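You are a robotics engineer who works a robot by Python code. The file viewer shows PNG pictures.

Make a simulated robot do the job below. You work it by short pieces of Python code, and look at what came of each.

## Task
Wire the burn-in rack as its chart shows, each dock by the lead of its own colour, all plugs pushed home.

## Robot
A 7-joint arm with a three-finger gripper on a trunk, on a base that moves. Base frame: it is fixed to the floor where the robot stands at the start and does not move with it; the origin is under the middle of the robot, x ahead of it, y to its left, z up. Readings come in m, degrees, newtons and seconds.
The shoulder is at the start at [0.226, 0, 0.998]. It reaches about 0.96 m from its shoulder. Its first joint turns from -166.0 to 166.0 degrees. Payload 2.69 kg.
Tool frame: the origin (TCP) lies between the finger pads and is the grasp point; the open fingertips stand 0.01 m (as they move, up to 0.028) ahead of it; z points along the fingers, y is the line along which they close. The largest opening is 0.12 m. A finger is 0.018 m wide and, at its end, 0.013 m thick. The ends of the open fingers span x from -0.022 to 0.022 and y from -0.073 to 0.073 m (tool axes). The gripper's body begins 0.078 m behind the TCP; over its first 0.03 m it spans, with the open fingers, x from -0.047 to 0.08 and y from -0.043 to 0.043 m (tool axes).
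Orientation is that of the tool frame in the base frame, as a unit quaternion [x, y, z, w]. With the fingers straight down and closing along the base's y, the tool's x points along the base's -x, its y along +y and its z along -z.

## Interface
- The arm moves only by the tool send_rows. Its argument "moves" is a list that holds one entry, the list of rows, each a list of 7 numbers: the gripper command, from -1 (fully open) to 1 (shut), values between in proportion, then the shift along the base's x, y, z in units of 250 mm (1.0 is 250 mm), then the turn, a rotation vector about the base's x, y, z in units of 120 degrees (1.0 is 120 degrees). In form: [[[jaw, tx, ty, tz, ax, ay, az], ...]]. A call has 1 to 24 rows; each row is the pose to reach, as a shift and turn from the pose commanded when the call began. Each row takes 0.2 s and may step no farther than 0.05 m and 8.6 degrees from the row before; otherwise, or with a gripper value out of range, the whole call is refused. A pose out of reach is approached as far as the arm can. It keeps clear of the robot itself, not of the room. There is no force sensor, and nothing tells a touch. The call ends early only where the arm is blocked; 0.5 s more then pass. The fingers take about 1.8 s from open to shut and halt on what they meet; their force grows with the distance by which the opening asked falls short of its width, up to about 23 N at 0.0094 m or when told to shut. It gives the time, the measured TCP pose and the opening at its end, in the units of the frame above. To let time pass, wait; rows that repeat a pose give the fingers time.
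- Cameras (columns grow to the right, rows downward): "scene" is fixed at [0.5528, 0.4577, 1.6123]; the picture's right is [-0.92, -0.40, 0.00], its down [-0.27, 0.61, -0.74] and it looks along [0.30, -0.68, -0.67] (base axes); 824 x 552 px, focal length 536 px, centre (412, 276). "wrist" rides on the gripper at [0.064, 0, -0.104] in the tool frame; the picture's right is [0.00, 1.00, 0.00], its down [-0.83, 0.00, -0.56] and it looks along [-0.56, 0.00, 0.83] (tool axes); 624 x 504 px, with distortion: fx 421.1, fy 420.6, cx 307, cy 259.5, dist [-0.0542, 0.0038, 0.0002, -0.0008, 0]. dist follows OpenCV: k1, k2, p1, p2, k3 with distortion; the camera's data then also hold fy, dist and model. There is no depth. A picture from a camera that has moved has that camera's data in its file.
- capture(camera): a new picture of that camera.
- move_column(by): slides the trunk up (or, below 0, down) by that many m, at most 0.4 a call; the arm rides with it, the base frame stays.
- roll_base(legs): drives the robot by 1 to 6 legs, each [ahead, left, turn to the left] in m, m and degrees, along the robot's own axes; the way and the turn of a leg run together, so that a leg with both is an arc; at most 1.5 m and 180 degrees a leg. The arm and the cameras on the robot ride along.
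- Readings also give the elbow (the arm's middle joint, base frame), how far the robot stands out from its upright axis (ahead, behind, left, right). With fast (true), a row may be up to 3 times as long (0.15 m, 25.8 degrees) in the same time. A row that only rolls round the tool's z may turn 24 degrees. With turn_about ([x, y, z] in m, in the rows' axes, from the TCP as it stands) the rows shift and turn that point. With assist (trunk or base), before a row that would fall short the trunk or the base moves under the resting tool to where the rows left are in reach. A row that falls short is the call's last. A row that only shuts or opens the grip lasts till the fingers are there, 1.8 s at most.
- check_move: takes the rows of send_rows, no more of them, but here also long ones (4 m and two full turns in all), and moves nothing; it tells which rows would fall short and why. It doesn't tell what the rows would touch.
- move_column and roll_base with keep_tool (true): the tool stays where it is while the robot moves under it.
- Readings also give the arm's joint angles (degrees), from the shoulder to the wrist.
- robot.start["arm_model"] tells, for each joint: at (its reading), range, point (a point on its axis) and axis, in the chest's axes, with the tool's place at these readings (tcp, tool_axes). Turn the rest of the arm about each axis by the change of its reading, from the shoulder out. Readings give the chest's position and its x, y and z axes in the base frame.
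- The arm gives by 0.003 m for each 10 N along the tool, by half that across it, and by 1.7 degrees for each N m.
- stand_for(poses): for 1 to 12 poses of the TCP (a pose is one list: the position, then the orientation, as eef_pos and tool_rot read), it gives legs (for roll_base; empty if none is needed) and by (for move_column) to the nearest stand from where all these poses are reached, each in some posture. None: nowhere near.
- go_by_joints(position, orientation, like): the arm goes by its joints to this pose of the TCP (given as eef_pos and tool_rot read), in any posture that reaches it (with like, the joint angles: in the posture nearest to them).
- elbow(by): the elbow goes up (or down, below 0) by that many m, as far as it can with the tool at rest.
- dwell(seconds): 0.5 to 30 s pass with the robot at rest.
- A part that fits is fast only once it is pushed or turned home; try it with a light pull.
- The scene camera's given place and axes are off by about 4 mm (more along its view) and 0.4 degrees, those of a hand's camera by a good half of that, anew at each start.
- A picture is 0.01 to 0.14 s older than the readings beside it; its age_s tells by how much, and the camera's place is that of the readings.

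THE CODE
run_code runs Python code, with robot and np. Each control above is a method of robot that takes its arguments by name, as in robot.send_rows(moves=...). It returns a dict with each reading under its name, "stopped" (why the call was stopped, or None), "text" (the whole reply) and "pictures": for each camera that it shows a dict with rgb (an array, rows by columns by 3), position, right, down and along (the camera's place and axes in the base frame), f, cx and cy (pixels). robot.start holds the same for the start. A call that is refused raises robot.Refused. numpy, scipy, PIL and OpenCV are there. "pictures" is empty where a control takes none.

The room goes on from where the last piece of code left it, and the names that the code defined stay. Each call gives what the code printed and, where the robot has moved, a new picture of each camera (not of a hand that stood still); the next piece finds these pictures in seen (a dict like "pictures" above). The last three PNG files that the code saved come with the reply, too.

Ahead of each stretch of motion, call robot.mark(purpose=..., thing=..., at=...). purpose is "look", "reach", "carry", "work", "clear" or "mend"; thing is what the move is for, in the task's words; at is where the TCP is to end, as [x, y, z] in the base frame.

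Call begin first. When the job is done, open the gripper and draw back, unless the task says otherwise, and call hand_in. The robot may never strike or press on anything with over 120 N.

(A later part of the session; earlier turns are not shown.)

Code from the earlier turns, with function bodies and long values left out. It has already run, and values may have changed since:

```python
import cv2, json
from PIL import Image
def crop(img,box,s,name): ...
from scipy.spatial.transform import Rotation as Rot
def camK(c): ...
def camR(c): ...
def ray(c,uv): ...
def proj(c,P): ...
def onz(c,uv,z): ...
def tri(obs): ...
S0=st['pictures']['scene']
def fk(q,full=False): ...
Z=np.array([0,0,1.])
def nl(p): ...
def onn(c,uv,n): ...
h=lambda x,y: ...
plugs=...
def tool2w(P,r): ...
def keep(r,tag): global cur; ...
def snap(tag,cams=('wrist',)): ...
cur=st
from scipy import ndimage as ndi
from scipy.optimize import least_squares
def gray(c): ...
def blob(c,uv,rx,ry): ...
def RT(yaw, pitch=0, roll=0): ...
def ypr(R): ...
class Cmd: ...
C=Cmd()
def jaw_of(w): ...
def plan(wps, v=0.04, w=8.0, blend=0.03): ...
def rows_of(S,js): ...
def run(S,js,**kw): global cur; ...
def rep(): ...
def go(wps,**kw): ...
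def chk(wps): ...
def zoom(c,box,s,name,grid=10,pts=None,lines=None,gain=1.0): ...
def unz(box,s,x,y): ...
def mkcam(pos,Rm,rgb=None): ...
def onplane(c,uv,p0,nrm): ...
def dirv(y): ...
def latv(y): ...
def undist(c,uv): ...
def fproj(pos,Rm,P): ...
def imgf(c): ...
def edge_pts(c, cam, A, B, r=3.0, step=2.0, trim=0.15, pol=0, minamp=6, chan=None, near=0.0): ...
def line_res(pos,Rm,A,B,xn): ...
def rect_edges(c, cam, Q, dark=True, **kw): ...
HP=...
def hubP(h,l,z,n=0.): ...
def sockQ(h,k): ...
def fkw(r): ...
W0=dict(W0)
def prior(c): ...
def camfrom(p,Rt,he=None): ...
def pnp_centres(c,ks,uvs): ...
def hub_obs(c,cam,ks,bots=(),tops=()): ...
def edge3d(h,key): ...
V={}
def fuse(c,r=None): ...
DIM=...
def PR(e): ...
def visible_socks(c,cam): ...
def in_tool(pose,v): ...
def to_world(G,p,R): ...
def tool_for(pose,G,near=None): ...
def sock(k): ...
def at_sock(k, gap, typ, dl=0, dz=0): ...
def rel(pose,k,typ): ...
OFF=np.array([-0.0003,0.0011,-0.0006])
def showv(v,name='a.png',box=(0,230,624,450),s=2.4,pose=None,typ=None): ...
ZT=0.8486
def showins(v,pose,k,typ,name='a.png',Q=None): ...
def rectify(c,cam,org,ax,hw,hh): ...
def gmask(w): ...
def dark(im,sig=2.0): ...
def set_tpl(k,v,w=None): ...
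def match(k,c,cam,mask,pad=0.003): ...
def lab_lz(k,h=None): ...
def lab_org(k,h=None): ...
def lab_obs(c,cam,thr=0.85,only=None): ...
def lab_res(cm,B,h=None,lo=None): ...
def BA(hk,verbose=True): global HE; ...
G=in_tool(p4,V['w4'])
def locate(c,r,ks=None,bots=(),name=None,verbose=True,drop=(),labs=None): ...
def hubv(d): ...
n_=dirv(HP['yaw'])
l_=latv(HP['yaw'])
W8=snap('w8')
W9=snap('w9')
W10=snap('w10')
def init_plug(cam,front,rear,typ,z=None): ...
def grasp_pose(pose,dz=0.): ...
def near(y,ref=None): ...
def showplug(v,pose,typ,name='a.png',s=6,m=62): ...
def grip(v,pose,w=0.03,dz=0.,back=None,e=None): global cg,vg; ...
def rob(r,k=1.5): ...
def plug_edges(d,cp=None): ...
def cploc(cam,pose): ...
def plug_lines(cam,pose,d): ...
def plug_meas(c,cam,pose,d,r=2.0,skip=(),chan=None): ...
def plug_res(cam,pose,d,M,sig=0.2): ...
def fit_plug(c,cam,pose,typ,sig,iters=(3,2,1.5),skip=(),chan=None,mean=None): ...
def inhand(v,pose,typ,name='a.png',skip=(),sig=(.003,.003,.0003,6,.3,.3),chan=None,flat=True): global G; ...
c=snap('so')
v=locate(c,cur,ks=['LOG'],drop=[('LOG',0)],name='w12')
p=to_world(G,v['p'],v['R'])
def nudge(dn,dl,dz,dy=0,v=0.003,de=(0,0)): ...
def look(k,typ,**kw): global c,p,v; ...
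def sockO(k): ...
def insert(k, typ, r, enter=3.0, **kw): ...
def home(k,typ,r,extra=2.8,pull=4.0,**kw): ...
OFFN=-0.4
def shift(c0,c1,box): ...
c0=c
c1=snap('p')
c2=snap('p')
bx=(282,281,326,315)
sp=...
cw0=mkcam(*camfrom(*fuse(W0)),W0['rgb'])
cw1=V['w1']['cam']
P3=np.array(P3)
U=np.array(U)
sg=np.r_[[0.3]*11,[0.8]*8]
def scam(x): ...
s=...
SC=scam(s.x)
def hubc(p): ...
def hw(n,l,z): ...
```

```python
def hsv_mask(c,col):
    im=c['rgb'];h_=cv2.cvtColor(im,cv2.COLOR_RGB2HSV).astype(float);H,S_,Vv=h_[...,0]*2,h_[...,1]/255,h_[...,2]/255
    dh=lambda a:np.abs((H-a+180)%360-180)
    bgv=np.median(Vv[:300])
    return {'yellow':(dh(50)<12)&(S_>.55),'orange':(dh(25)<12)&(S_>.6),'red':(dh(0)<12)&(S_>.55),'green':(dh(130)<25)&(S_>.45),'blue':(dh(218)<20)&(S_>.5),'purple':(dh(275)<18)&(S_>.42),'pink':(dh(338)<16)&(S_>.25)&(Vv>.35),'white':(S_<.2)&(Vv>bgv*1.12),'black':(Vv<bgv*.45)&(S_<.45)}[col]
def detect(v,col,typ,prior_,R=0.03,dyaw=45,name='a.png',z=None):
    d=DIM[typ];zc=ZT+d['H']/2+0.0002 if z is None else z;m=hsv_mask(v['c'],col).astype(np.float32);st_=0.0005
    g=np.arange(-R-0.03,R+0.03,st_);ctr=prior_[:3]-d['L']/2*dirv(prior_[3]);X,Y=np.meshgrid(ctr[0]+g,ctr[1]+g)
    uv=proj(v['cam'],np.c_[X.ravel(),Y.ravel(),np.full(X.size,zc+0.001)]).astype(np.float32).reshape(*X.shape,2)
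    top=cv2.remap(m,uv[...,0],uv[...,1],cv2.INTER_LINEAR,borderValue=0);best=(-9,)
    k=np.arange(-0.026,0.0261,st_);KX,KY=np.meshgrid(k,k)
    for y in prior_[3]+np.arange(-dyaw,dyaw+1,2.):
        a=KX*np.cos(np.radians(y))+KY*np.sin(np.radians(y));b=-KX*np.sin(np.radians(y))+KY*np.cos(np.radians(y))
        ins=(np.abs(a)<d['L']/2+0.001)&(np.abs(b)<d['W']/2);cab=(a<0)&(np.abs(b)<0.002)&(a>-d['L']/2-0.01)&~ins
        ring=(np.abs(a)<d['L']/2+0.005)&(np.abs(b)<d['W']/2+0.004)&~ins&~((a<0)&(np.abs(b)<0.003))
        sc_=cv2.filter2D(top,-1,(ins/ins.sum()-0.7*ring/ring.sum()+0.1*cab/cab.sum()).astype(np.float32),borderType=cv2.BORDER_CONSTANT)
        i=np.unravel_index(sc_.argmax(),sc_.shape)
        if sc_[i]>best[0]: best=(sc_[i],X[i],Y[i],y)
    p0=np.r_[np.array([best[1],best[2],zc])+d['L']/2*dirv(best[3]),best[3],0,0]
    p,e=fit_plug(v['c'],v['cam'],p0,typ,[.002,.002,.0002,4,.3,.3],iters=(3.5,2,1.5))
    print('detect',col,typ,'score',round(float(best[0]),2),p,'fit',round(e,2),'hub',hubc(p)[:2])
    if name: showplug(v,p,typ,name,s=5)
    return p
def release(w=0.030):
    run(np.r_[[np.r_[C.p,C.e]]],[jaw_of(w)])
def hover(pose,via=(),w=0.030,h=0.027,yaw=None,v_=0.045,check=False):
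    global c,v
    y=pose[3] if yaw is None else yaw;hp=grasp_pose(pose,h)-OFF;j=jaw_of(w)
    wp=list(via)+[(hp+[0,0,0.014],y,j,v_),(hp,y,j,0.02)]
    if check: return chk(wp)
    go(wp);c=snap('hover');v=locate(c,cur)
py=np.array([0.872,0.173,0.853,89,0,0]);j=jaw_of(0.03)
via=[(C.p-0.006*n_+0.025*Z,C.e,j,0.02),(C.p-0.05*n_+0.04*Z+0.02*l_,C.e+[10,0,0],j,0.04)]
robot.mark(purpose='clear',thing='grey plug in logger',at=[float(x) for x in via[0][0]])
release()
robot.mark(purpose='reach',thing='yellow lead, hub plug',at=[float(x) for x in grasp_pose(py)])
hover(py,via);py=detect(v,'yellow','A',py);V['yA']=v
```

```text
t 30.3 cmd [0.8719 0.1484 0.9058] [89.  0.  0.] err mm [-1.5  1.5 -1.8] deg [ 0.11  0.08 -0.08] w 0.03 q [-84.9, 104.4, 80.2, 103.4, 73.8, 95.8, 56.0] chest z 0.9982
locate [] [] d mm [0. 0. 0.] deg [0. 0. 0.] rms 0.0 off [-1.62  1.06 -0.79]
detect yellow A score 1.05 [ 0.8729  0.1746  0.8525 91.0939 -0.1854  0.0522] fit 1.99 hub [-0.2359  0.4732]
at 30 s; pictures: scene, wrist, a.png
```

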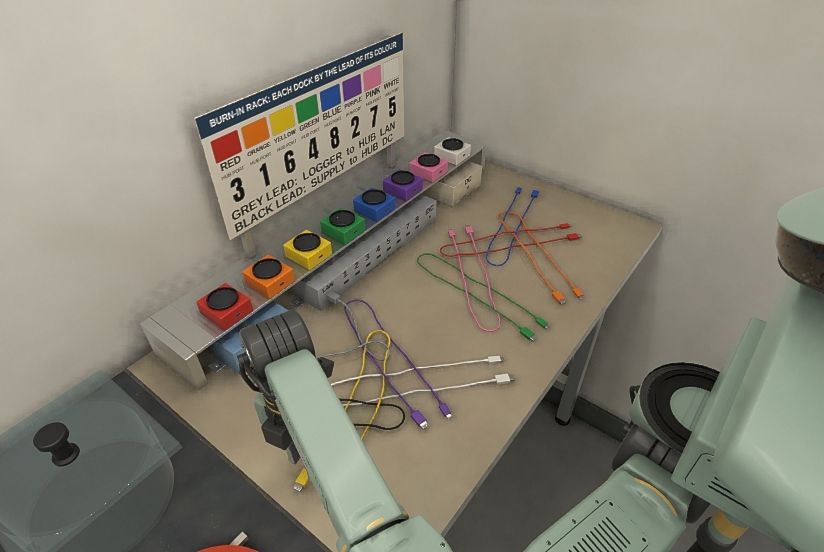

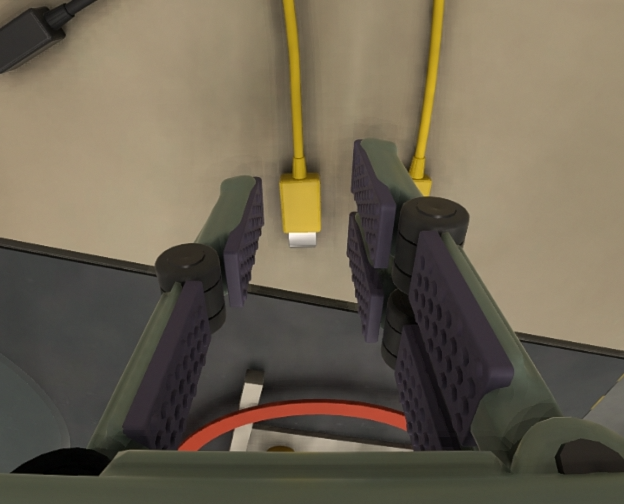

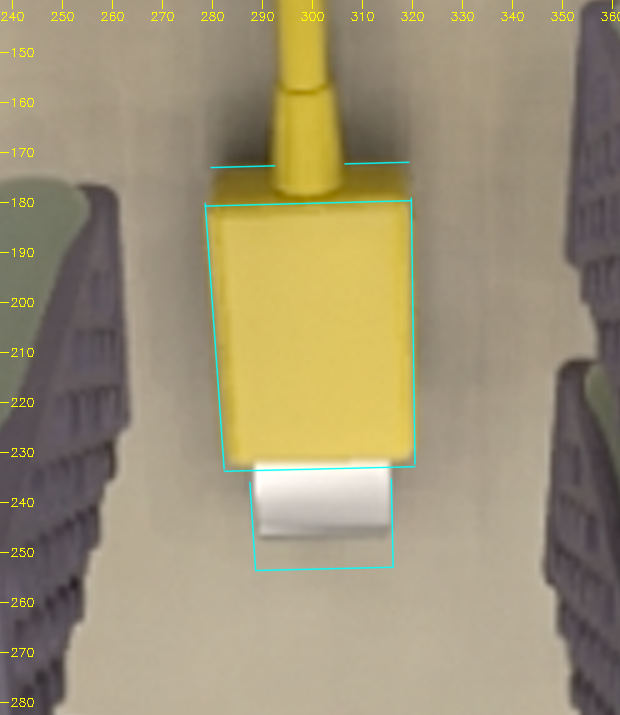

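```python
DIM['A'].update(L=0.0235,sl=0.0083)
py=detect(v,'yellow','A',py,name=None);vh=v
grip(v,py);ph=inhand(vg,py,'A',None)
def fit_dims(typ,views,poses,fix):
    d=dict(DIM[typ]);dk=list(d);poses=[np.array(p) for p in poses];d0=dict(d)
    for it in range(3):
        Ms=[plug_meas(v['c'],v['cam'],p,d,r=2 if it==0 else 1.5) for v,p in zip(views,poses)]
        def un(x): return dict(zip(dk,x[:6])),[np.r_[x[6+4*i:10+4*i],0,0] for i in range(len(views))]
        def f(x):
            dd,ps=un(x);return np.concatenate([plug_res(v['cam'],p,dd,M) for v,p,M in zip(views,ps,Ms)]+[[(dd[k]-d0[k])/s for k,s in fix.items()],[(p[2]-ZT-dd['H']/2-0.0003)/0.0003 for p in ps]])
        s=least_squares(f,np.r_[list(d.values()),np.ravel([p[:4] for p in poses])],x_scale='jac');d,poses=un(s.x)
    print({k:round(x*1e3,2) for k,x in d.items()},[round(p[2]-ZT,5) for p in poses]);return d,poses
d,ps=fit_dims('A',[vh,vg],[py,ph],dict(sh=0.0001,H=0.0005))
DIM['A']={k:float(x) for k,x in d.items()};ph=inhand(vg,ps[1],'A')
zoom(cg,(275,185,340,300),8,'b.png',gain=1.0)
```

```text
detect yellow A score 1.05 [ 0.8729  0.1742  0.8526 91.1906  0.0467  0.0702] fit 1.64 hub [-0.2358  0.4727]
t 32.1 cmd [0.8742 0.1494 0.8789] [91.1906  0.      0.    ] err mm [-0.8  0.3 -1.2] deg [-0.38  0.08 -0.08] w 0.016 q [-84.7, 102.7, 82.7, 104.3, 75.9, 93.7, 53.9] chest z 0.9982
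locate [] [] d mm [0. 0. 0.] deg [0. 0. 0.] rms 0.0 off [-0.49 -0.05 -0.3 ]
in hand [-24.47  -0.03  26.17] ypr [-0.14 -0.15  0.11] z 0.00386 fit 1.44
{'L': np.float64(23.16), 'W': np.float64(15.7), 'H': np.float64(8.03), 'sl': np.float64(8.56), 'sw': np.float64(11.42), 'sh': np.float64(4.5)} [np.float64(0.00441), np.float64(0.0042)]
in hand [-23.97   0.12  25.79] ypr [ 0.4  -0.22  0.17] z 0.00424 fit 0.99
at 32 s; pictures: scene, wrist, a.png, b.png
```

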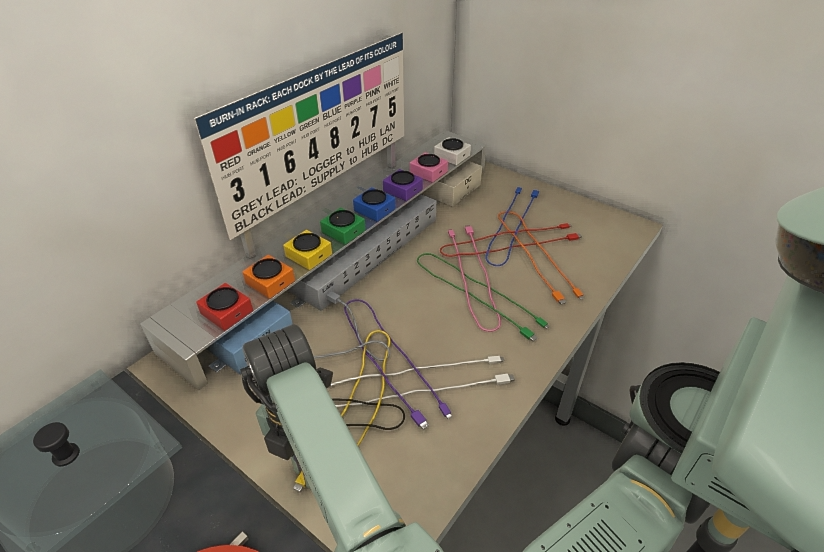

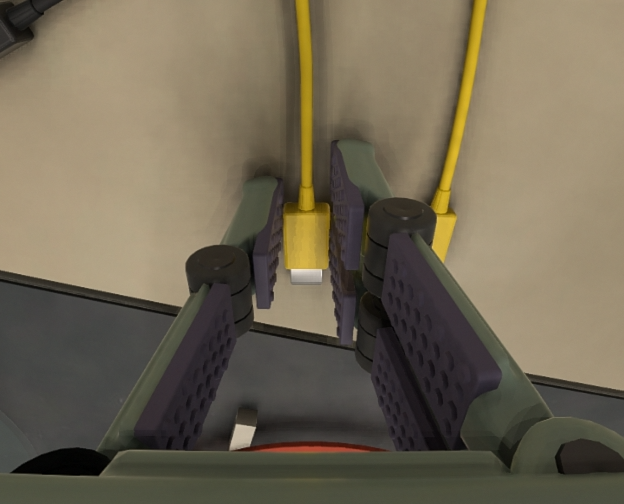

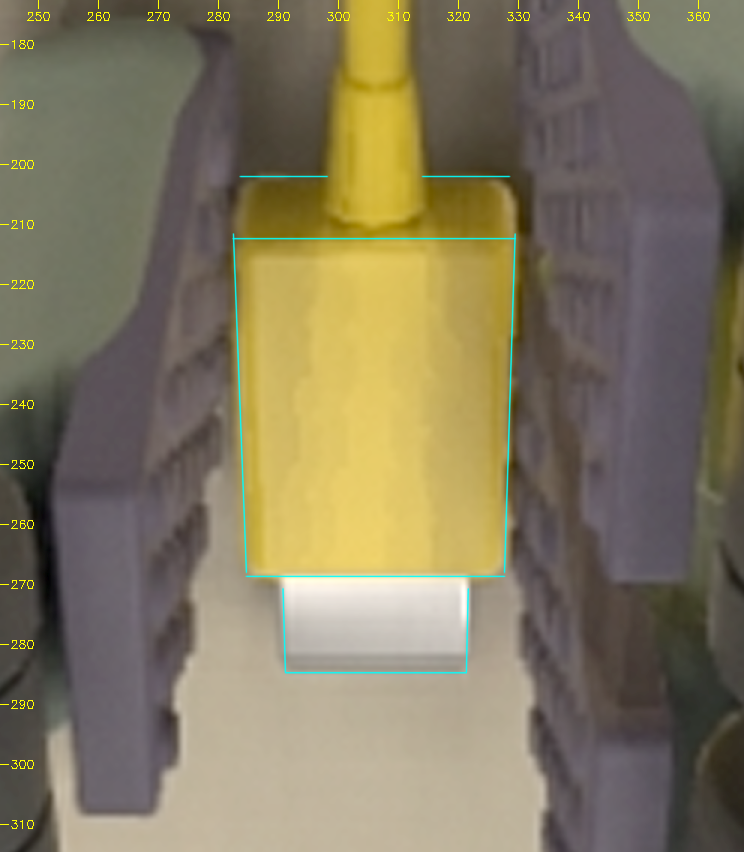

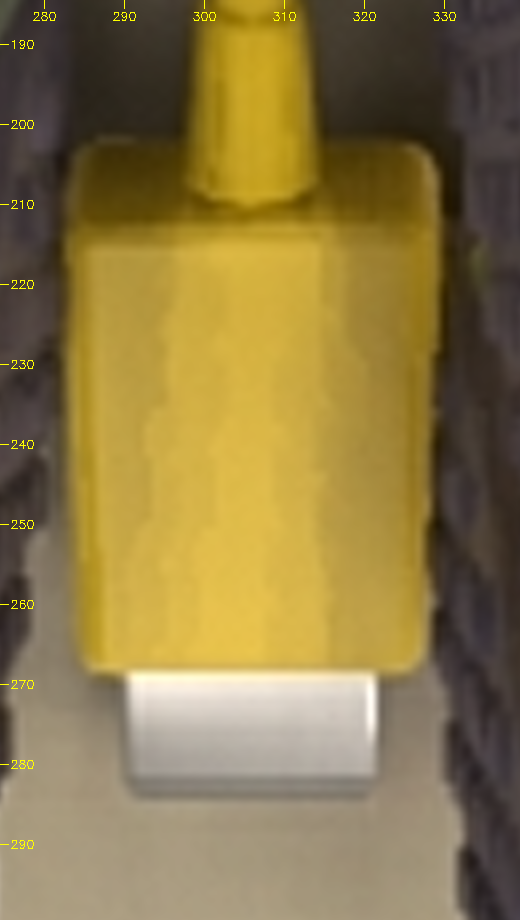

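```python
GZ=0.0286;DIM['A']['sl']=0.0086
YH=HP['yaw']
def carry_wps(k,typ,via,gap=0.0075,pre=0.02,dzpre=0.0):
    pb,eb=tool_for(at_sock(k,gap+pre*0.7,typ,dz=dzpre),G,YH);pc,ec=tool_for(at_sock(k,gap,typ),G,YH)
    for e in (eb,ec):
        e[1:]=np.where(np.abs(e[1:])<0.6,0,e[1:])
    return list(via)+[(pb-OFF,eb,1,0.025),(pc-OFF,ec,1,0.008)],pc
TZ=ZT+0.028
via=[(hw(-0.225,0.445,TZ+0.035),80,1,0.025),(hw(-0.16,0.39,TZ+0.065),40,1),(hw(-0.125,0.24,TZ+0.075),YH,1),(hw(-0.085,-0.02,TZ+0.05),YH,1)]
wp,pc=carry_wps('6','A',via)
chk(wp+[(pc+0.02*n_,YH,1)])
```

```text
every row is in reach
at 32 s; pictures: scene, wrist
```

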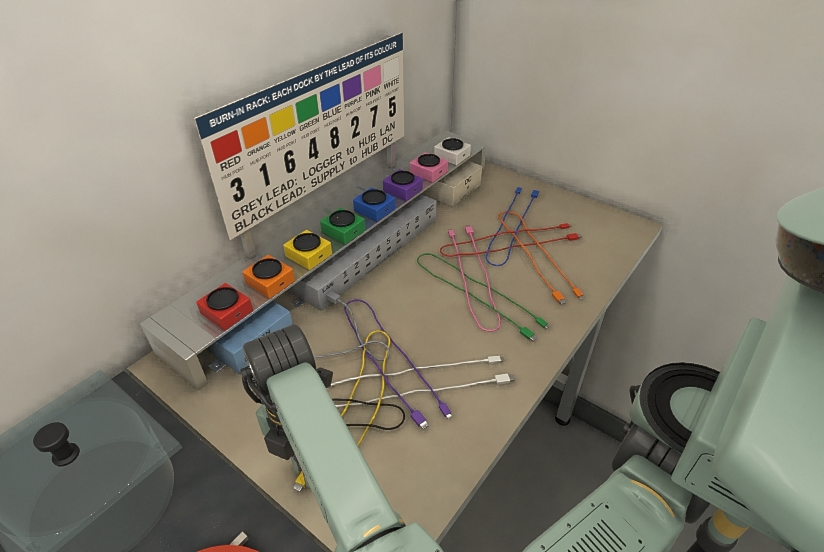

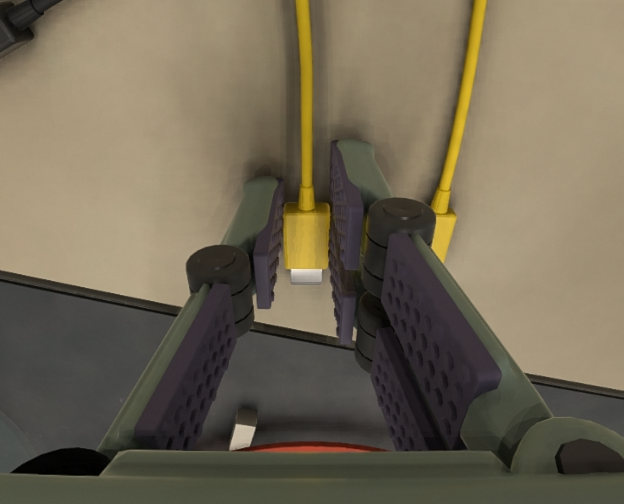

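```python
def reach_ok(wps):
    S,js=plan(wps,v=0.3,w=45)
    if len(S)>24: idx=np.unique(np.linspace(0,len(S)-1,24).round().astype(int));S=S[idx];js=[js[i] for i in idx]
    t=robot.check_move(moves=[rows_of(S,js)])['text']
    ok='every row is in reach' in t
    if not ok: print(t)
    return ok
def slip(c0,c1): 
    s=shift(c0,c1,(290,200,322,272));print('slip px',np.round(s,2));return s
def recheck(typ,skip=('sleft','sright','tip','rearbotL','rearbotR')):
    pf,e=fit_plug(c,v['cam'],p,typ,[.001,.001,.0003,2,.3,.3],iters=(2.5,1.5),skip=skip)
    print('refit change mm/deg',np.round(np.r_[hubv(pf[:3]-p[:3])*1e3,pf[3:]-p[3:]],2),'fit',round(e,2));return pf
robot.mark(purpose='carry',thing='yellow lead, hub plug to port 6',at=[float(x) for x in pc])
go(wp,v=0.046,w=8.3)
r=look('6','A',name='y6');recheck('A',skip=('rearbotL','rearbotR'))
```

```text
t 37.4 cmd [ 0.9409 -0.3818  0.9003] [-13.9332   0.       0.    ] err mm [ 0.1  1.2 -0.8] deg [0.15 0.23 0.03] w 0.016 q [-5.9, 103.1, 89.6, 54.6, 79.7, 97.8, 130.0] chest z 0.9983
locate ['3', '6', '8'] ['3', '6', '8'] d mm [ 0.47  0.09 -0.06] deg [ 0.02 -0.03 -0.05] rms 0.87 off [-0.88  0.57 -0.02]
gap,lat,vert,yaw,pitch,roll [ 7.82 -0.27  0.6   0.1   0.03  0.22]
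refit change mm/deg [-0.65 -0.38  0.08 -1.29 -0.16 -0.03] fit 1.87
at 37 s; pictures: scene, wrist, a.png
```

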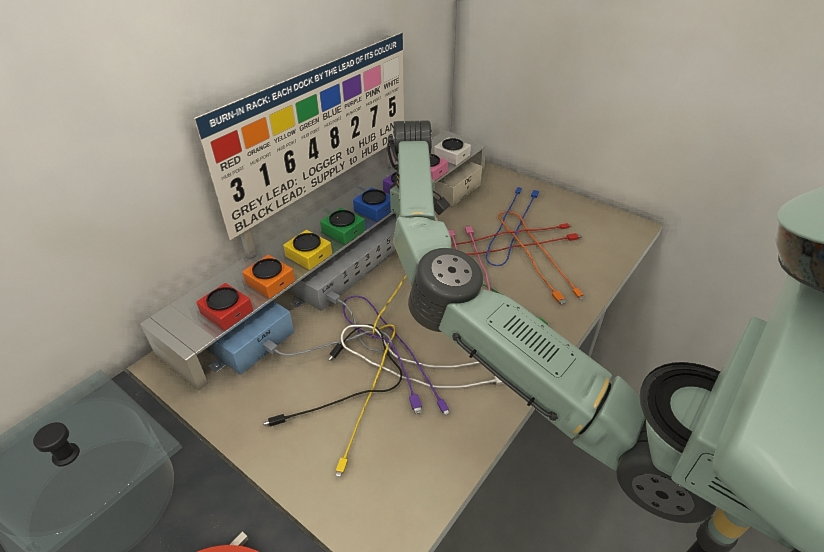

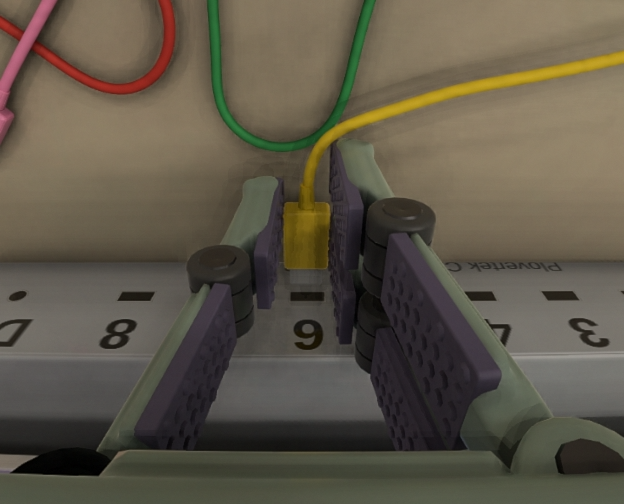

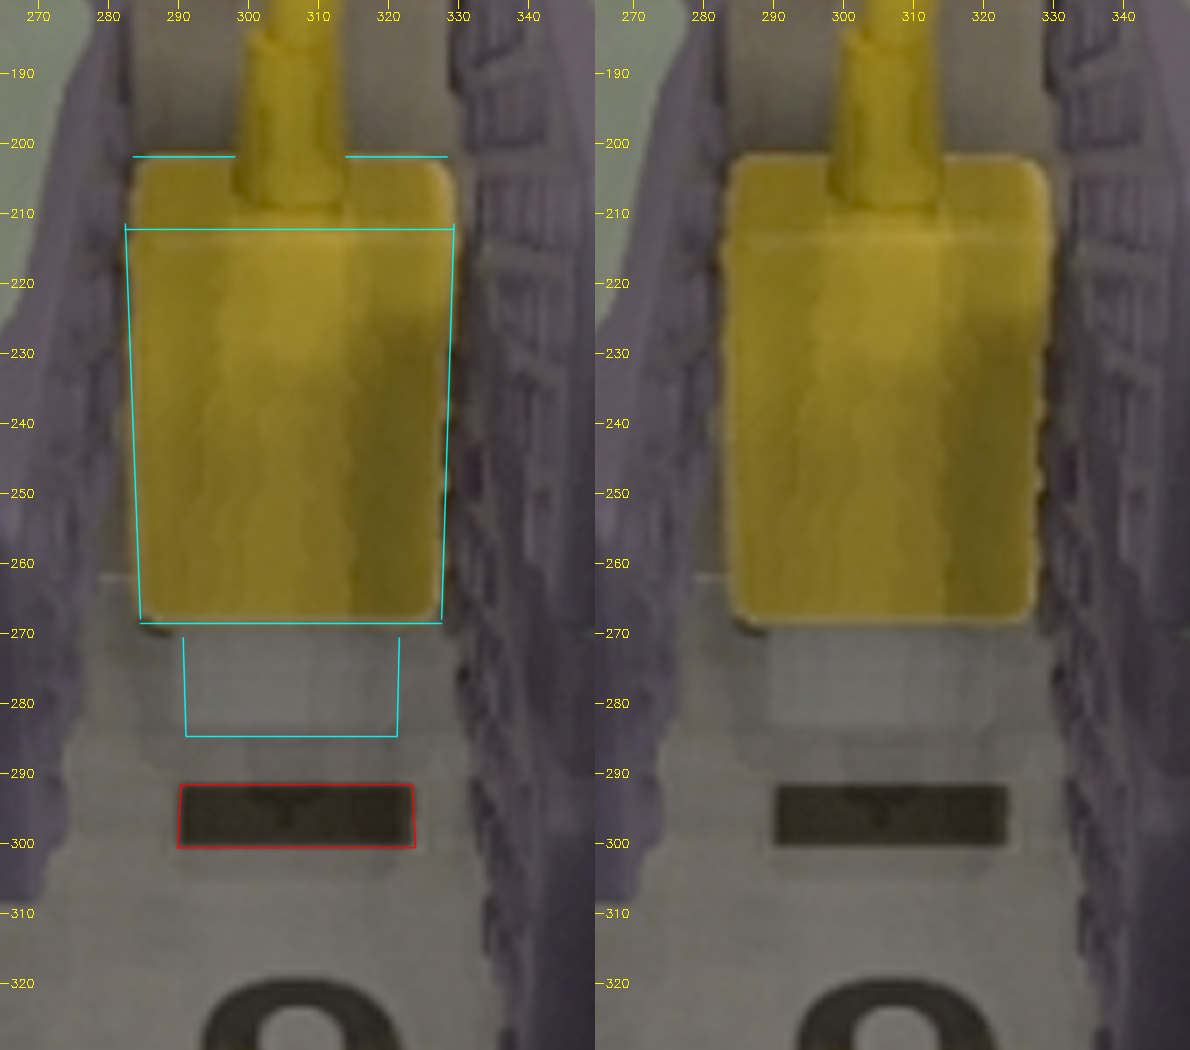

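```python
def home(k,typ,r,extra=3.2,pull=4.2,**kw):
    global c_home
    lag=hubv(v['p']-C.p)[0]*1e3-OFFN
    nudge(DIM[typ]['sl']*1e3+r[0]+lag+extra,0,0,v=0.004);r1=look(k,typ,**kw);c_home=c
    lag=hubv(v['p']-C.p)[0]*1e3-OFFN;print('press',round(-lag/0.15),'N')
    if r1[0]>-DIM[typ]['sl']*1e3+0.7 or lag>-1.8: print('NOT HOME');return r1
    nudge(lag-1.0,0,0,v=0.004);r2=look(k,typ,**kw);print('pull',round((hubv(v['p']-C.p)[0]*1e3-OFFN)/0.15),'N; scene shift px',np.round(shift(c_home,c,(284,280,330,325)),2));return r2
robot.mark(purpose='work',thing='yellow plug into hub port 6',at=[float(x) for x in C.p+0.0165*n_])
r=insert('6','A',r,drop=[('6',i) for i in range(4)])
if r[0]<-1.5: r=home('6','A',r)
```

```text
t 38.6 cmd [ 0.9519 -0.3842  0.8997] [-14.0059   0.       0.    ] err mm [-1.6  2.1 -0.1] deg [ 0.22 -0.13  0.1 ] w 0.016 q [-3.7, 102.8, 90.1, 49.7, 80.0, 98.4, 132.8] chest z 0.9983
locate ['3', '4', '8'] ['3', '4', '6', '8'] d mm [0.43 0.11 0.54] deg [ 0.01 -0.04  0.01] rms 1.06 off [-1.89  0.61  0.68]
gap,lat,vert,yaw,pitch,roll [-2.24  0.1   0.51  0.16 -0.3   0.29]
t 39.7 cmd [ 0.9597 -0.3861  0.8997] [-14.0059   0.       0.    ] err mm [-3.5  1.6  0.1] deg [ 0.34 -0.35  0.07] w 0.016 q [-2.4, 102.6, 90.4, 46.7, 80.2, 98.7, 134.4] chest z 0.9984
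locate ['3', '4', '8'] ['3', '4', '6', '8'] d mm [ 0.73  0.28 -0.02] deg [ 0.06 -0.09 -0.06] rms 0.96 off [-4.05  0.56  0.73]
gap,lat,vert,yaw,pitch,roll [-8.06  0.09  0.44  0.2  -0.5   0.32]
press 24 N
t 40.3 cmd [ 0.9552 -0.385   0.8997] [-14.0059   0.       0.    ] err mm [ 0.8  0.6 -0.2] deg [0.11 0.11 0.01] w 0.016 q [-3.0, 102.8, 90.3, 48.1, 80.3, 98.2, 133.7] chest z 0.9982
locate ['3', '4', '8'] ['3', '4', '6', '8'] d mm [ 0.9   0.22 -0.03] deg [ 0.04 -0.03  0.1 ] rms 0.87 off [0.41 0.68 0.56]
gap,lat,vert,yaw,pitch,roll [-8.06  0.13  0.52  0.14 -0.08  0.22]
pull 5 N; scene shift px [-0.09  0.36]
at 40 s; pictures: scene, wrist, a.png
```

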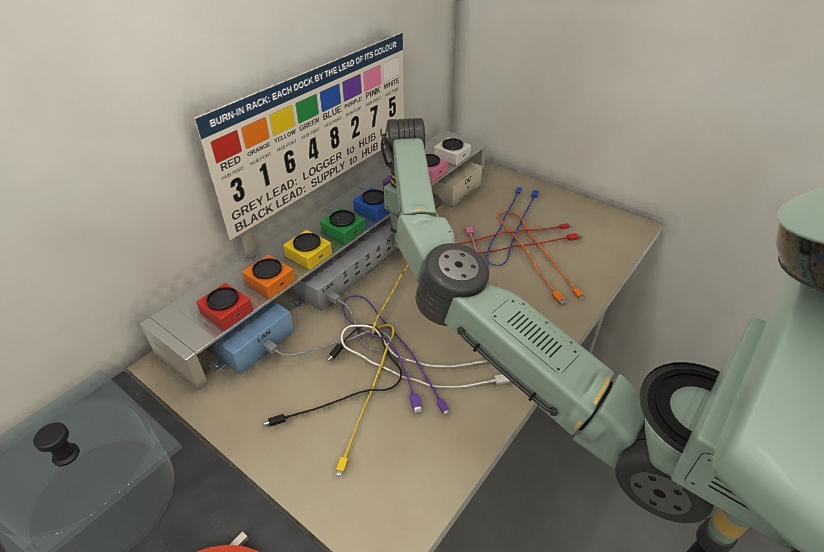

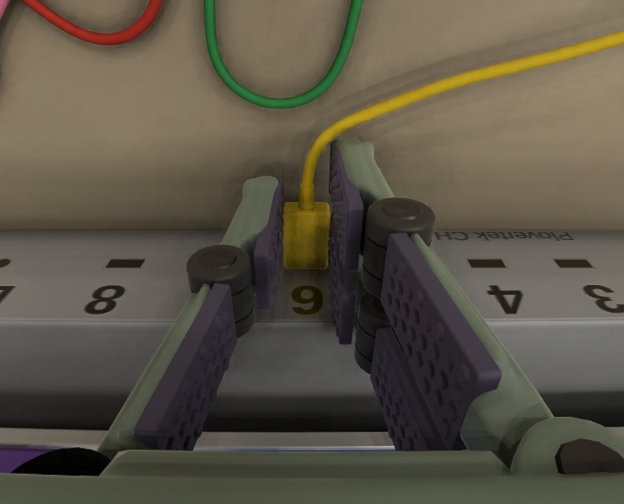

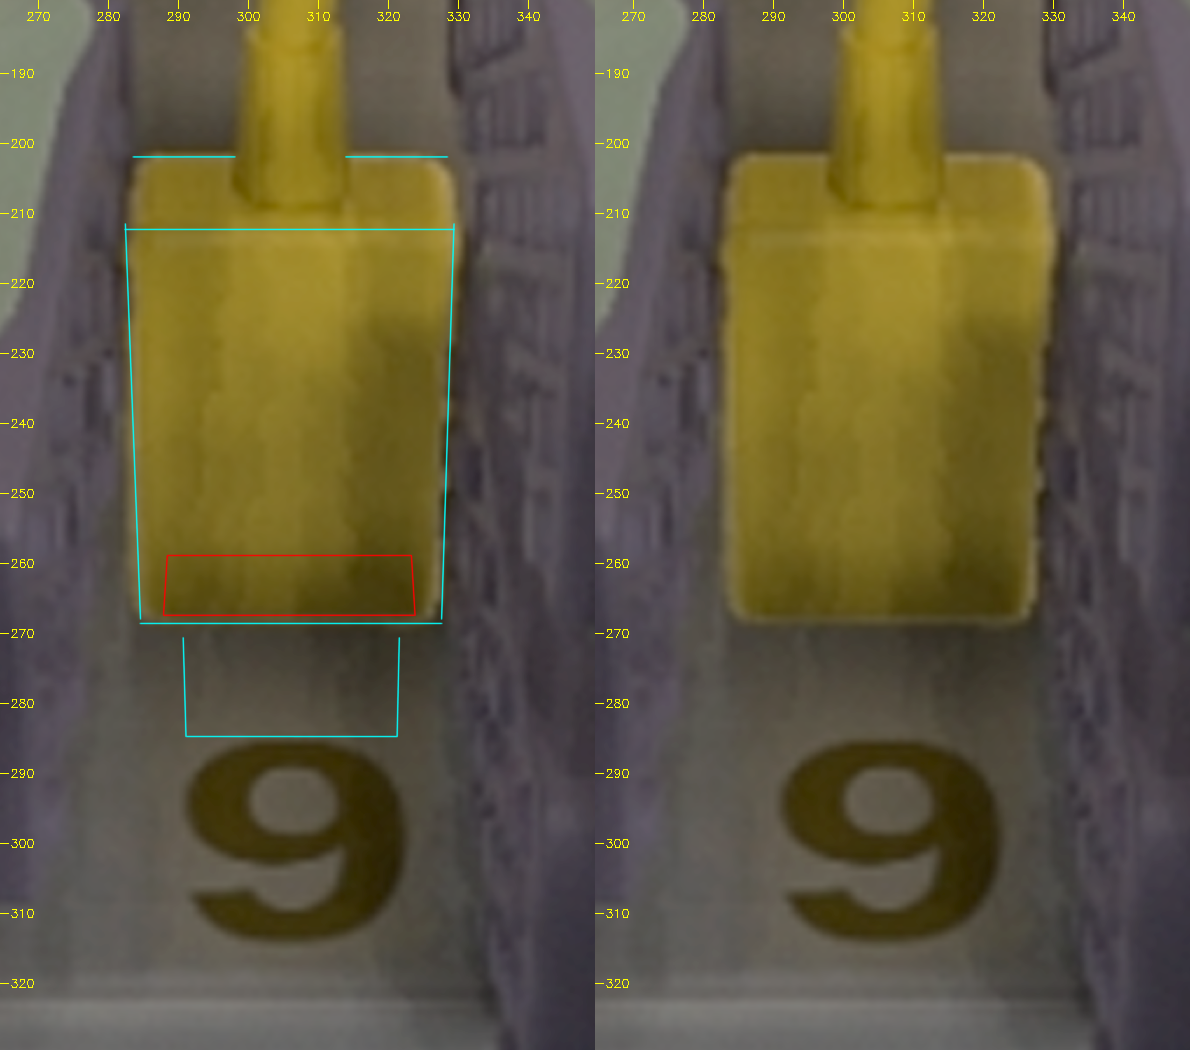

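```python
sN=snap('s',('scene',));zoom(sN,(250,270,520,490),4.5,'a.png',grid=20)
```

```text
at 40 s; pictures: a.png
```

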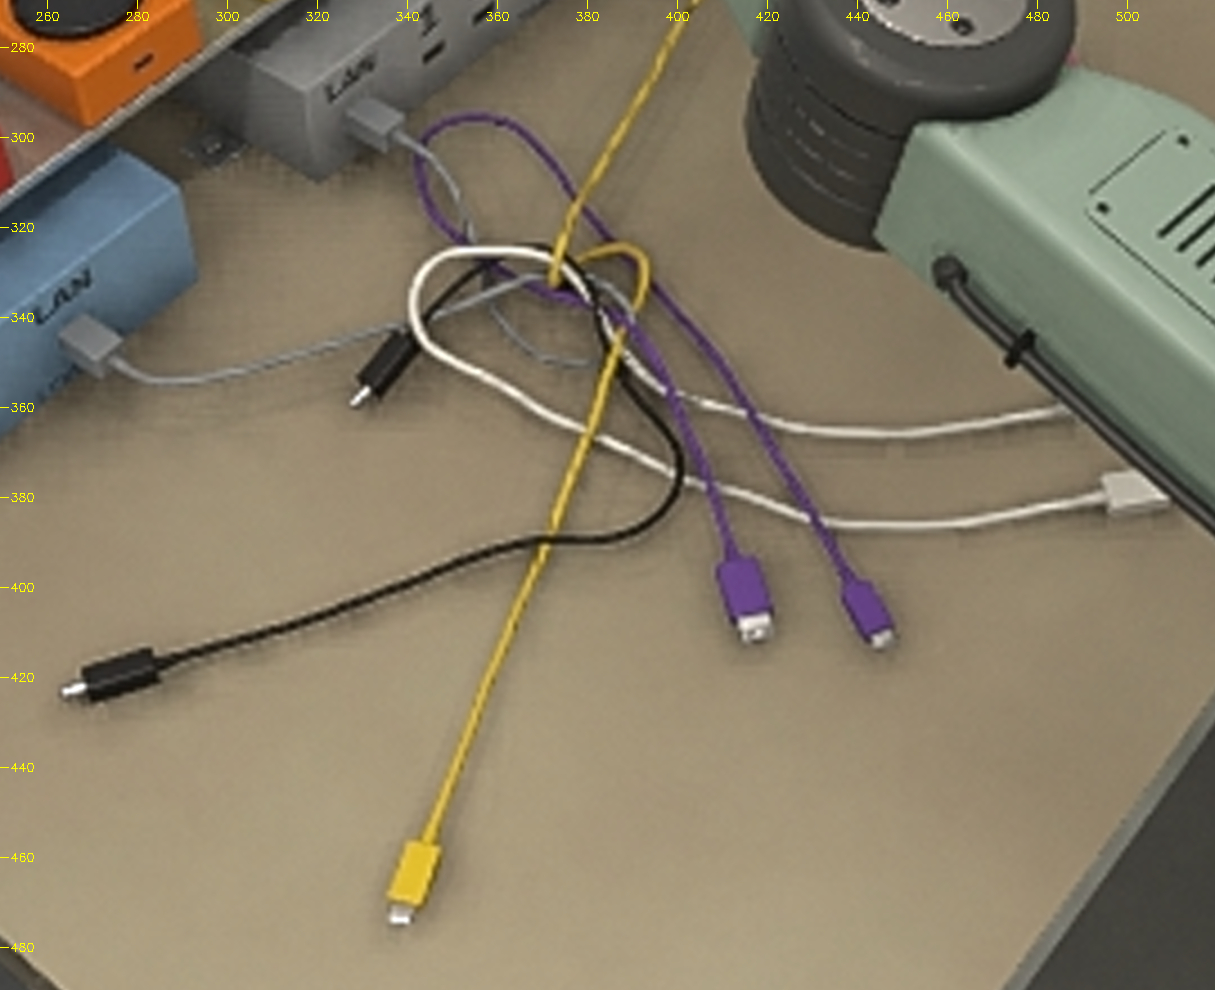

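```python
def resync():
    c_=snap('sync');p_,R_=fuse(c_,cur);C.p=p_-OFF;e=ypr(R_);e[0]=near(e[0]);C.e=np.array([e[0],0,0]);print('resync',C.p,e,cur['robot x, y, heading'],hubc(C.p));return c_
j=jaw_of(0.030)
robot.mark(purpose='clear',thing='yellow plug in hub port 6',at=[float(x) for x in hw(-0.13,-0.01,0.97)])
release()
go([(C.p-0.004*n_+0.025*Z,C.e,j,0.02),(hw(-0.135,0.005,0.975),[-25,0,0],j,0.045)])
robot.mark(purpose='reach',thing='pink lead, hub plug',at=[0.85,-0.51,0.877])
cur=robot.roll_base(legs=[[0.027,-0.21,0]]);print(cur['stopped'])
c=resync();v=locate(c,cur,name='s2a')
zoom(c,(0,0,624,450),2,'a.png',grid=50)
```

```text
t 42.8 cmd [ 0.8615 -0.3042  0.975 ] [-25.   0.   0.] err mm [-2.3  2.6 -0.5] deg [0.04 0.22 0.05] w 0.0298 q [-24.1, 109.3, 79.5, 83.2, 71.9, 101.9, 127.7] chest z 0.9983
None
resync [ 0.8344 -0.5124  0.975 ] [-24.8215  -0.       0.    ] [0.169, -0.1439, -14.2] [-0.1126 -0.2038  0.101 ]
locate ['7'] ['6', '7'] d mm [1.1  0.49 0.4 ] deg [-0.   -0.01  0.  ] rms 0.48 off [ 0.4   1.73 -0.2 ]
at 45 s; pictures: scene, wrist, a.png
```

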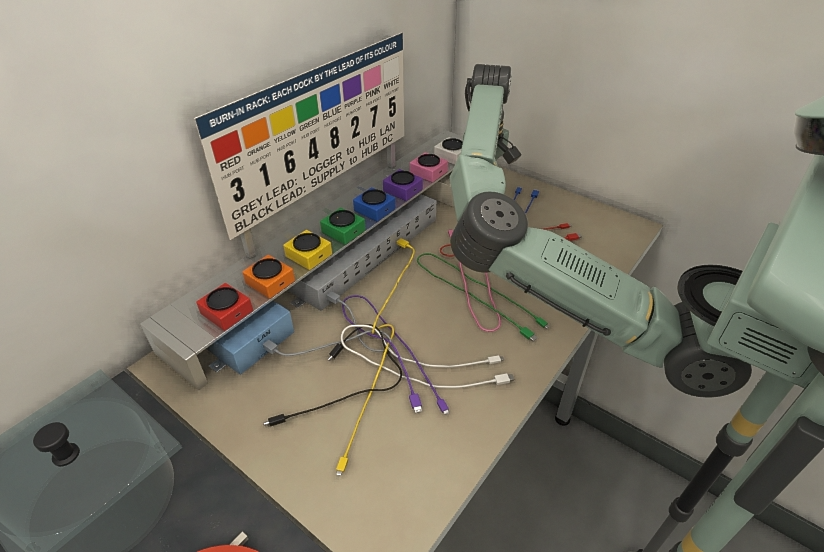

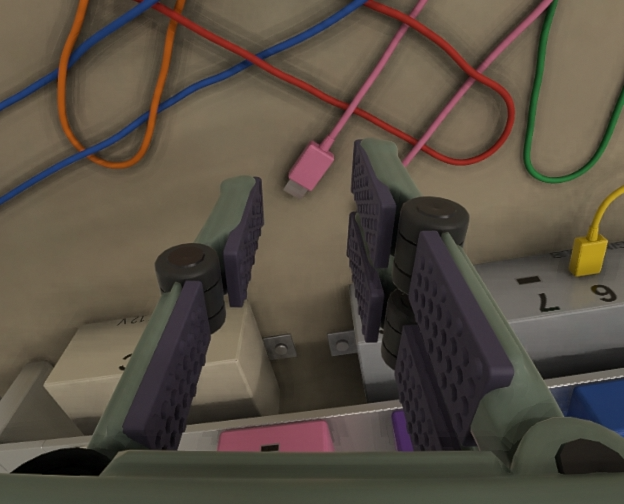

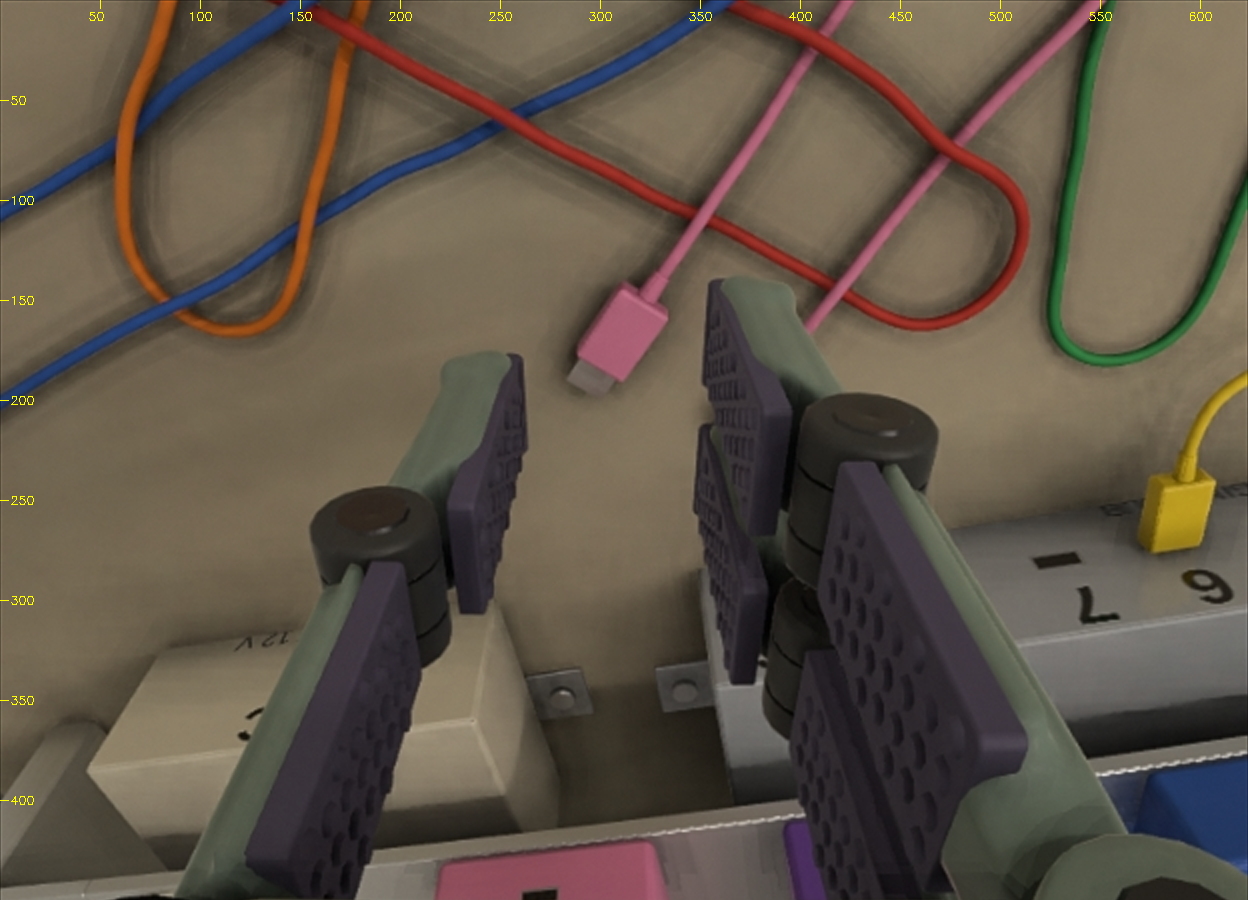

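```python
BACK=0.0238
pp=detect(v,'pink','A',np.r_[0.863,-0.529,0.853,-55,0,0],name='b.png')
def grip(v,pose,w=0.03,dz=0.,back=None,e=None,via=(),yaw=None):
    global vg,cg
    off=0.5*(v['p']-C.p)+0.5*OFF;p=grasp_pose(pose,dz)-off;j=jaw_of(w);y=near(pose[3]) if yaw is None else yaw
    if back is not None: p=p+(BACK-back)*dirv(y)
    e=np.array([y,0,0]) if e is None else e
    mid=p.copy();mid[2]=p[2]+0.017
    far=np.linalg.norm(mid-C.p)>0.03
    wp=list(via)+[(mid,e,j,0.03 if far else 0.015),(p,e,j,0.010)]
    if far and not reach_ok(wp): raise SystemExit
    S,js=plan(wp);S=np.vstack([S,S[-1]]);js=js+[1.0]
    run(S,js);rep();cg=snap('grip');vg=locate(cg,cur)
grip(v,pp,0.028);ph=inhand(vg,pp,'A')
```

```text
detect pink A score 1.04 [  0.8638  -0.5279   0.8528 -57.208    0.0703   0.0684] fit 1.26 hub [-0.0804 -0.212 ]
t 47.5 cmd [ 0.8506 -0.5092  0.8776] [-57.208   0.      0.   ] err mm [ 1.6 -0.5  0.3] deg [-0.18 -0.06  0.1 ] w 0.0159 q [-24.9, 99.9, 83.6, 86.8, 80.4, 96.8, 160.1] chest z 0.9975
locate [] ['DC'] d mm [0.52 0.95 0.45] deg [-0. -0.  0.] rms 0.08 off [0.72 1.11 0.35]
in hand [-22.84  -0.2   25.33] ypr [-0.48 -0.24 -0.14] z 0.004 fit 1.8
at 48 s; pictures: scene, wrist, b.png, a.png
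```

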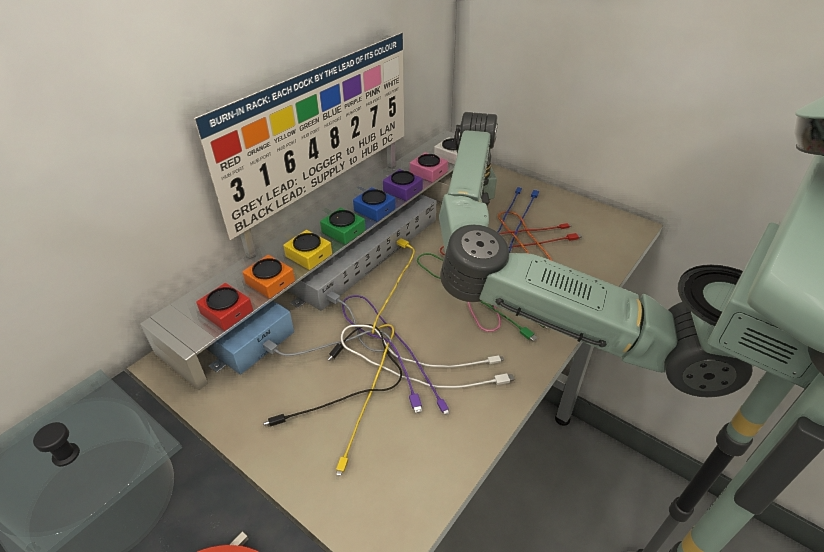

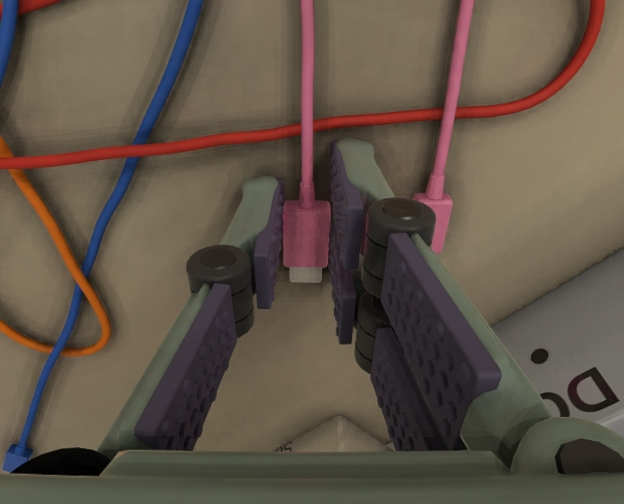

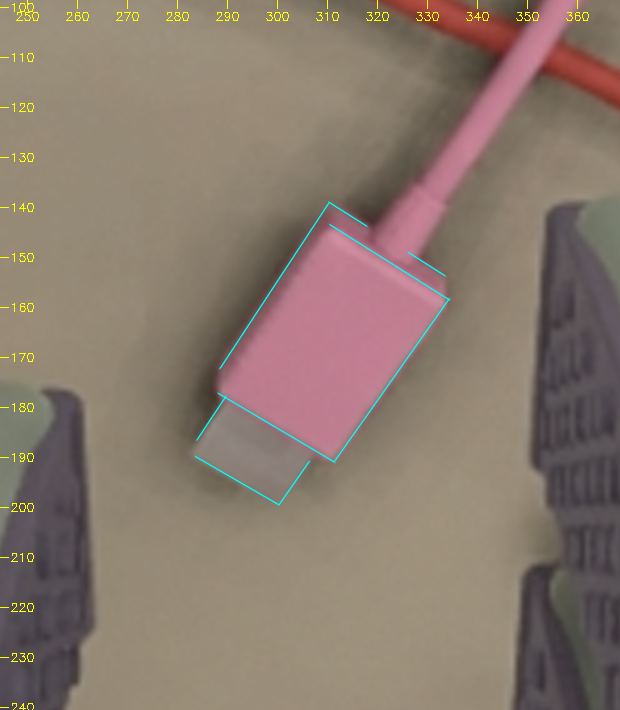

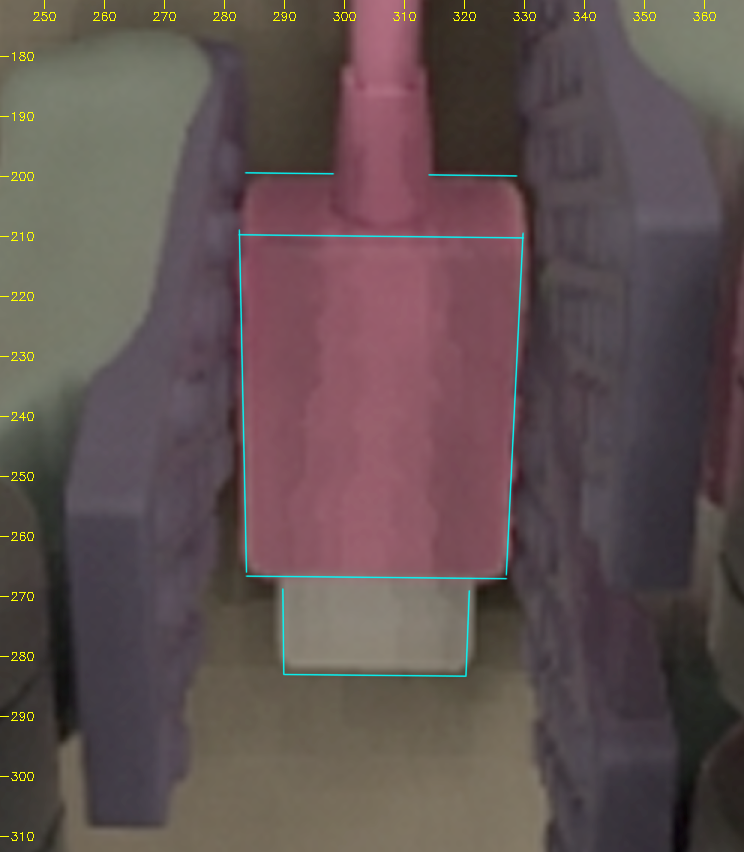

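```python
def carry(k,typ,via,thing,**kw):
    wp,pc=carry_wps(k,typ,via,**{a:kw.pop(a) for a in ('gap','pre','dzpre') if a in kw})
    if not reach_ok(wp+[(pc+0.02*n_,wp[-1][1],1)]): raise SystemExit
    robot.mark(purpose='carry',thing=thing,at=[float(x) for x in pc]);go(wp,v=0.046,w=8.3)
    return look(k,typ,**kw)
def showins(v,pose,k,typ,name='a.png',Q=None):
    zoom(v['c'],(262,185,352,325),5.5,name,gain=1.4,lines=plug_lines(v['cam'],pose,DIM[typ])+[(proj(v['cam'],Q),(255,0,0))])
OFF=np.array([0.0002,0.0012,0.0])
r=carry('7','A',[(C.p+[0,0,0.028],C.e,1,0.025),(hw(-0.085,-0.13,TZ+0.04),-22,1,0.035)],'pink lead, hub plug to port 7',name='p7')
```

```text
t 50.0 cmd [ 0.9335 -0.4154  0.8993] [-13.0496   0.       0.    ] err mm [-0.4  2.   0.8] deg [-0.16 -0.03  0.23] w 0.0159 q [-32.4, 102.6, 84.9, 77.4, 78.8, 97.8, 132.8] chest z 0.9975
locate ['4', '7'] ['4', '7', 'DC'] d mm [0.88 0.29 0.67] deg [ 0.01 -0.07  0.03] rms 0.96 off [0.07 1.07 0.45]
gap,lat,vert,yaw,pitch,roll [ 7.44 -0.17  0.34 -0.13 -0.21  0.11]
at 50 s; pictures: scene, wrist, a.png
```

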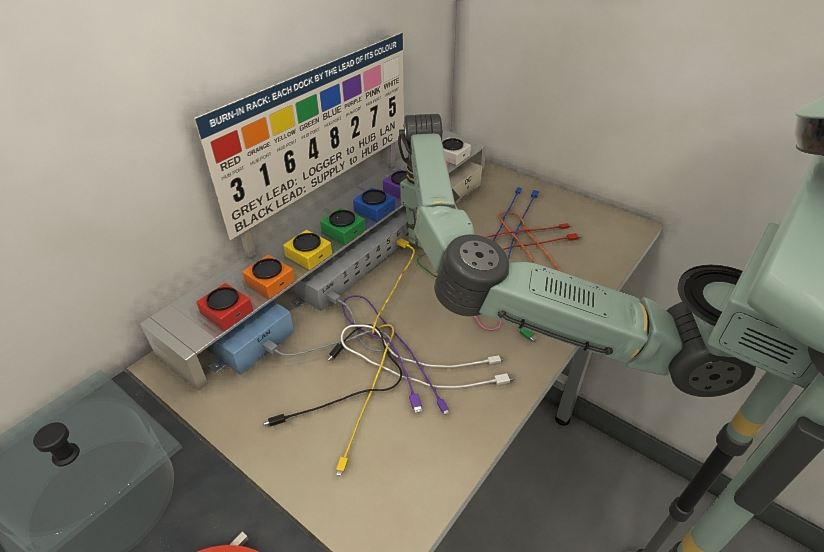

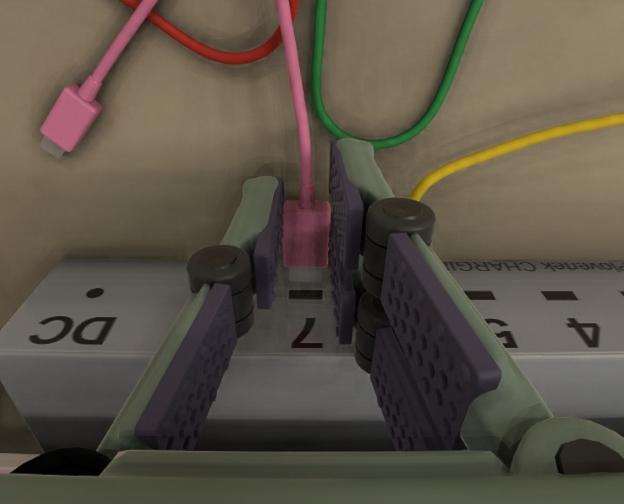

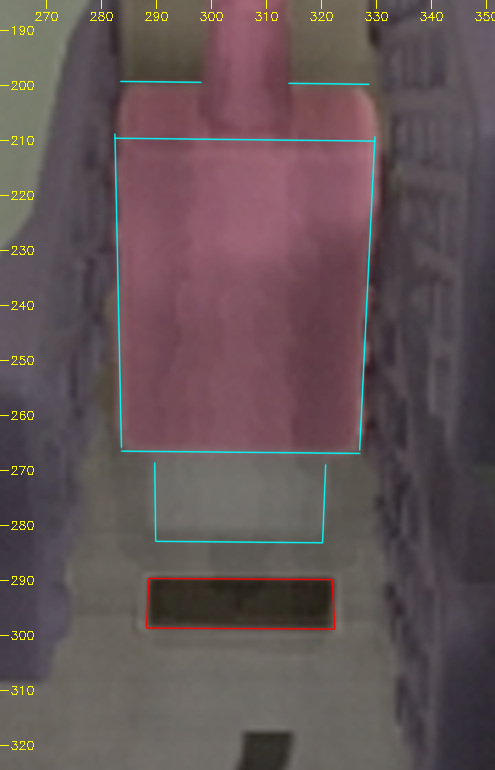

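```python
def plug_in(k,typ,r,thing,corr=None,enter=3.2,**kw):
    robot.mark(purpose='work',thing=thing,at=[float(x) for x in C.p+(r[0]*1e-3+DIM[typ]['sl'])*n_])
    r=r.copy()
    if corr is not None: r[1:3]=corr
    r=insert(k,typ,r,enter=enter,drop=[(k,i) for i in range(4)],**kw)
    if r[0]<-1.5: r=home(k,typ,r,**kw)
    else: print('DID NOT ENTER')
    return r
OFFN=-0.2
r=plug_in('7','A',r,'pink plug into hub port 7',corr=(-0.05,0.2))
```

```text
t 51.2 cmd [ 0.9442 -0.418   0.8991] [-12.9557   0.       0.    ] err mm [-2.3  2.6  0.8] deg [ 0.21 -0.24  0.09] w 0.0159 q [-31.1, 102.6, 85.3, 74.5, 79.1, 98.1, 134.0] chest z 0.9976
locate ['4', '5'] ['4', '5', '7', 'DC'] d mm [0.8  0.38 0.01] deg [ 0.08 -0.21 -0.09] rms 0.95 off [-2.    1.73  0.95]
gap,lat,vert,yaw,pitch,roll [-1.49  0.71  0.59  0.21 -0.3   0.07]
DID NOT ENTER
at 51 s; pictures: scene, wrist, a.png
```

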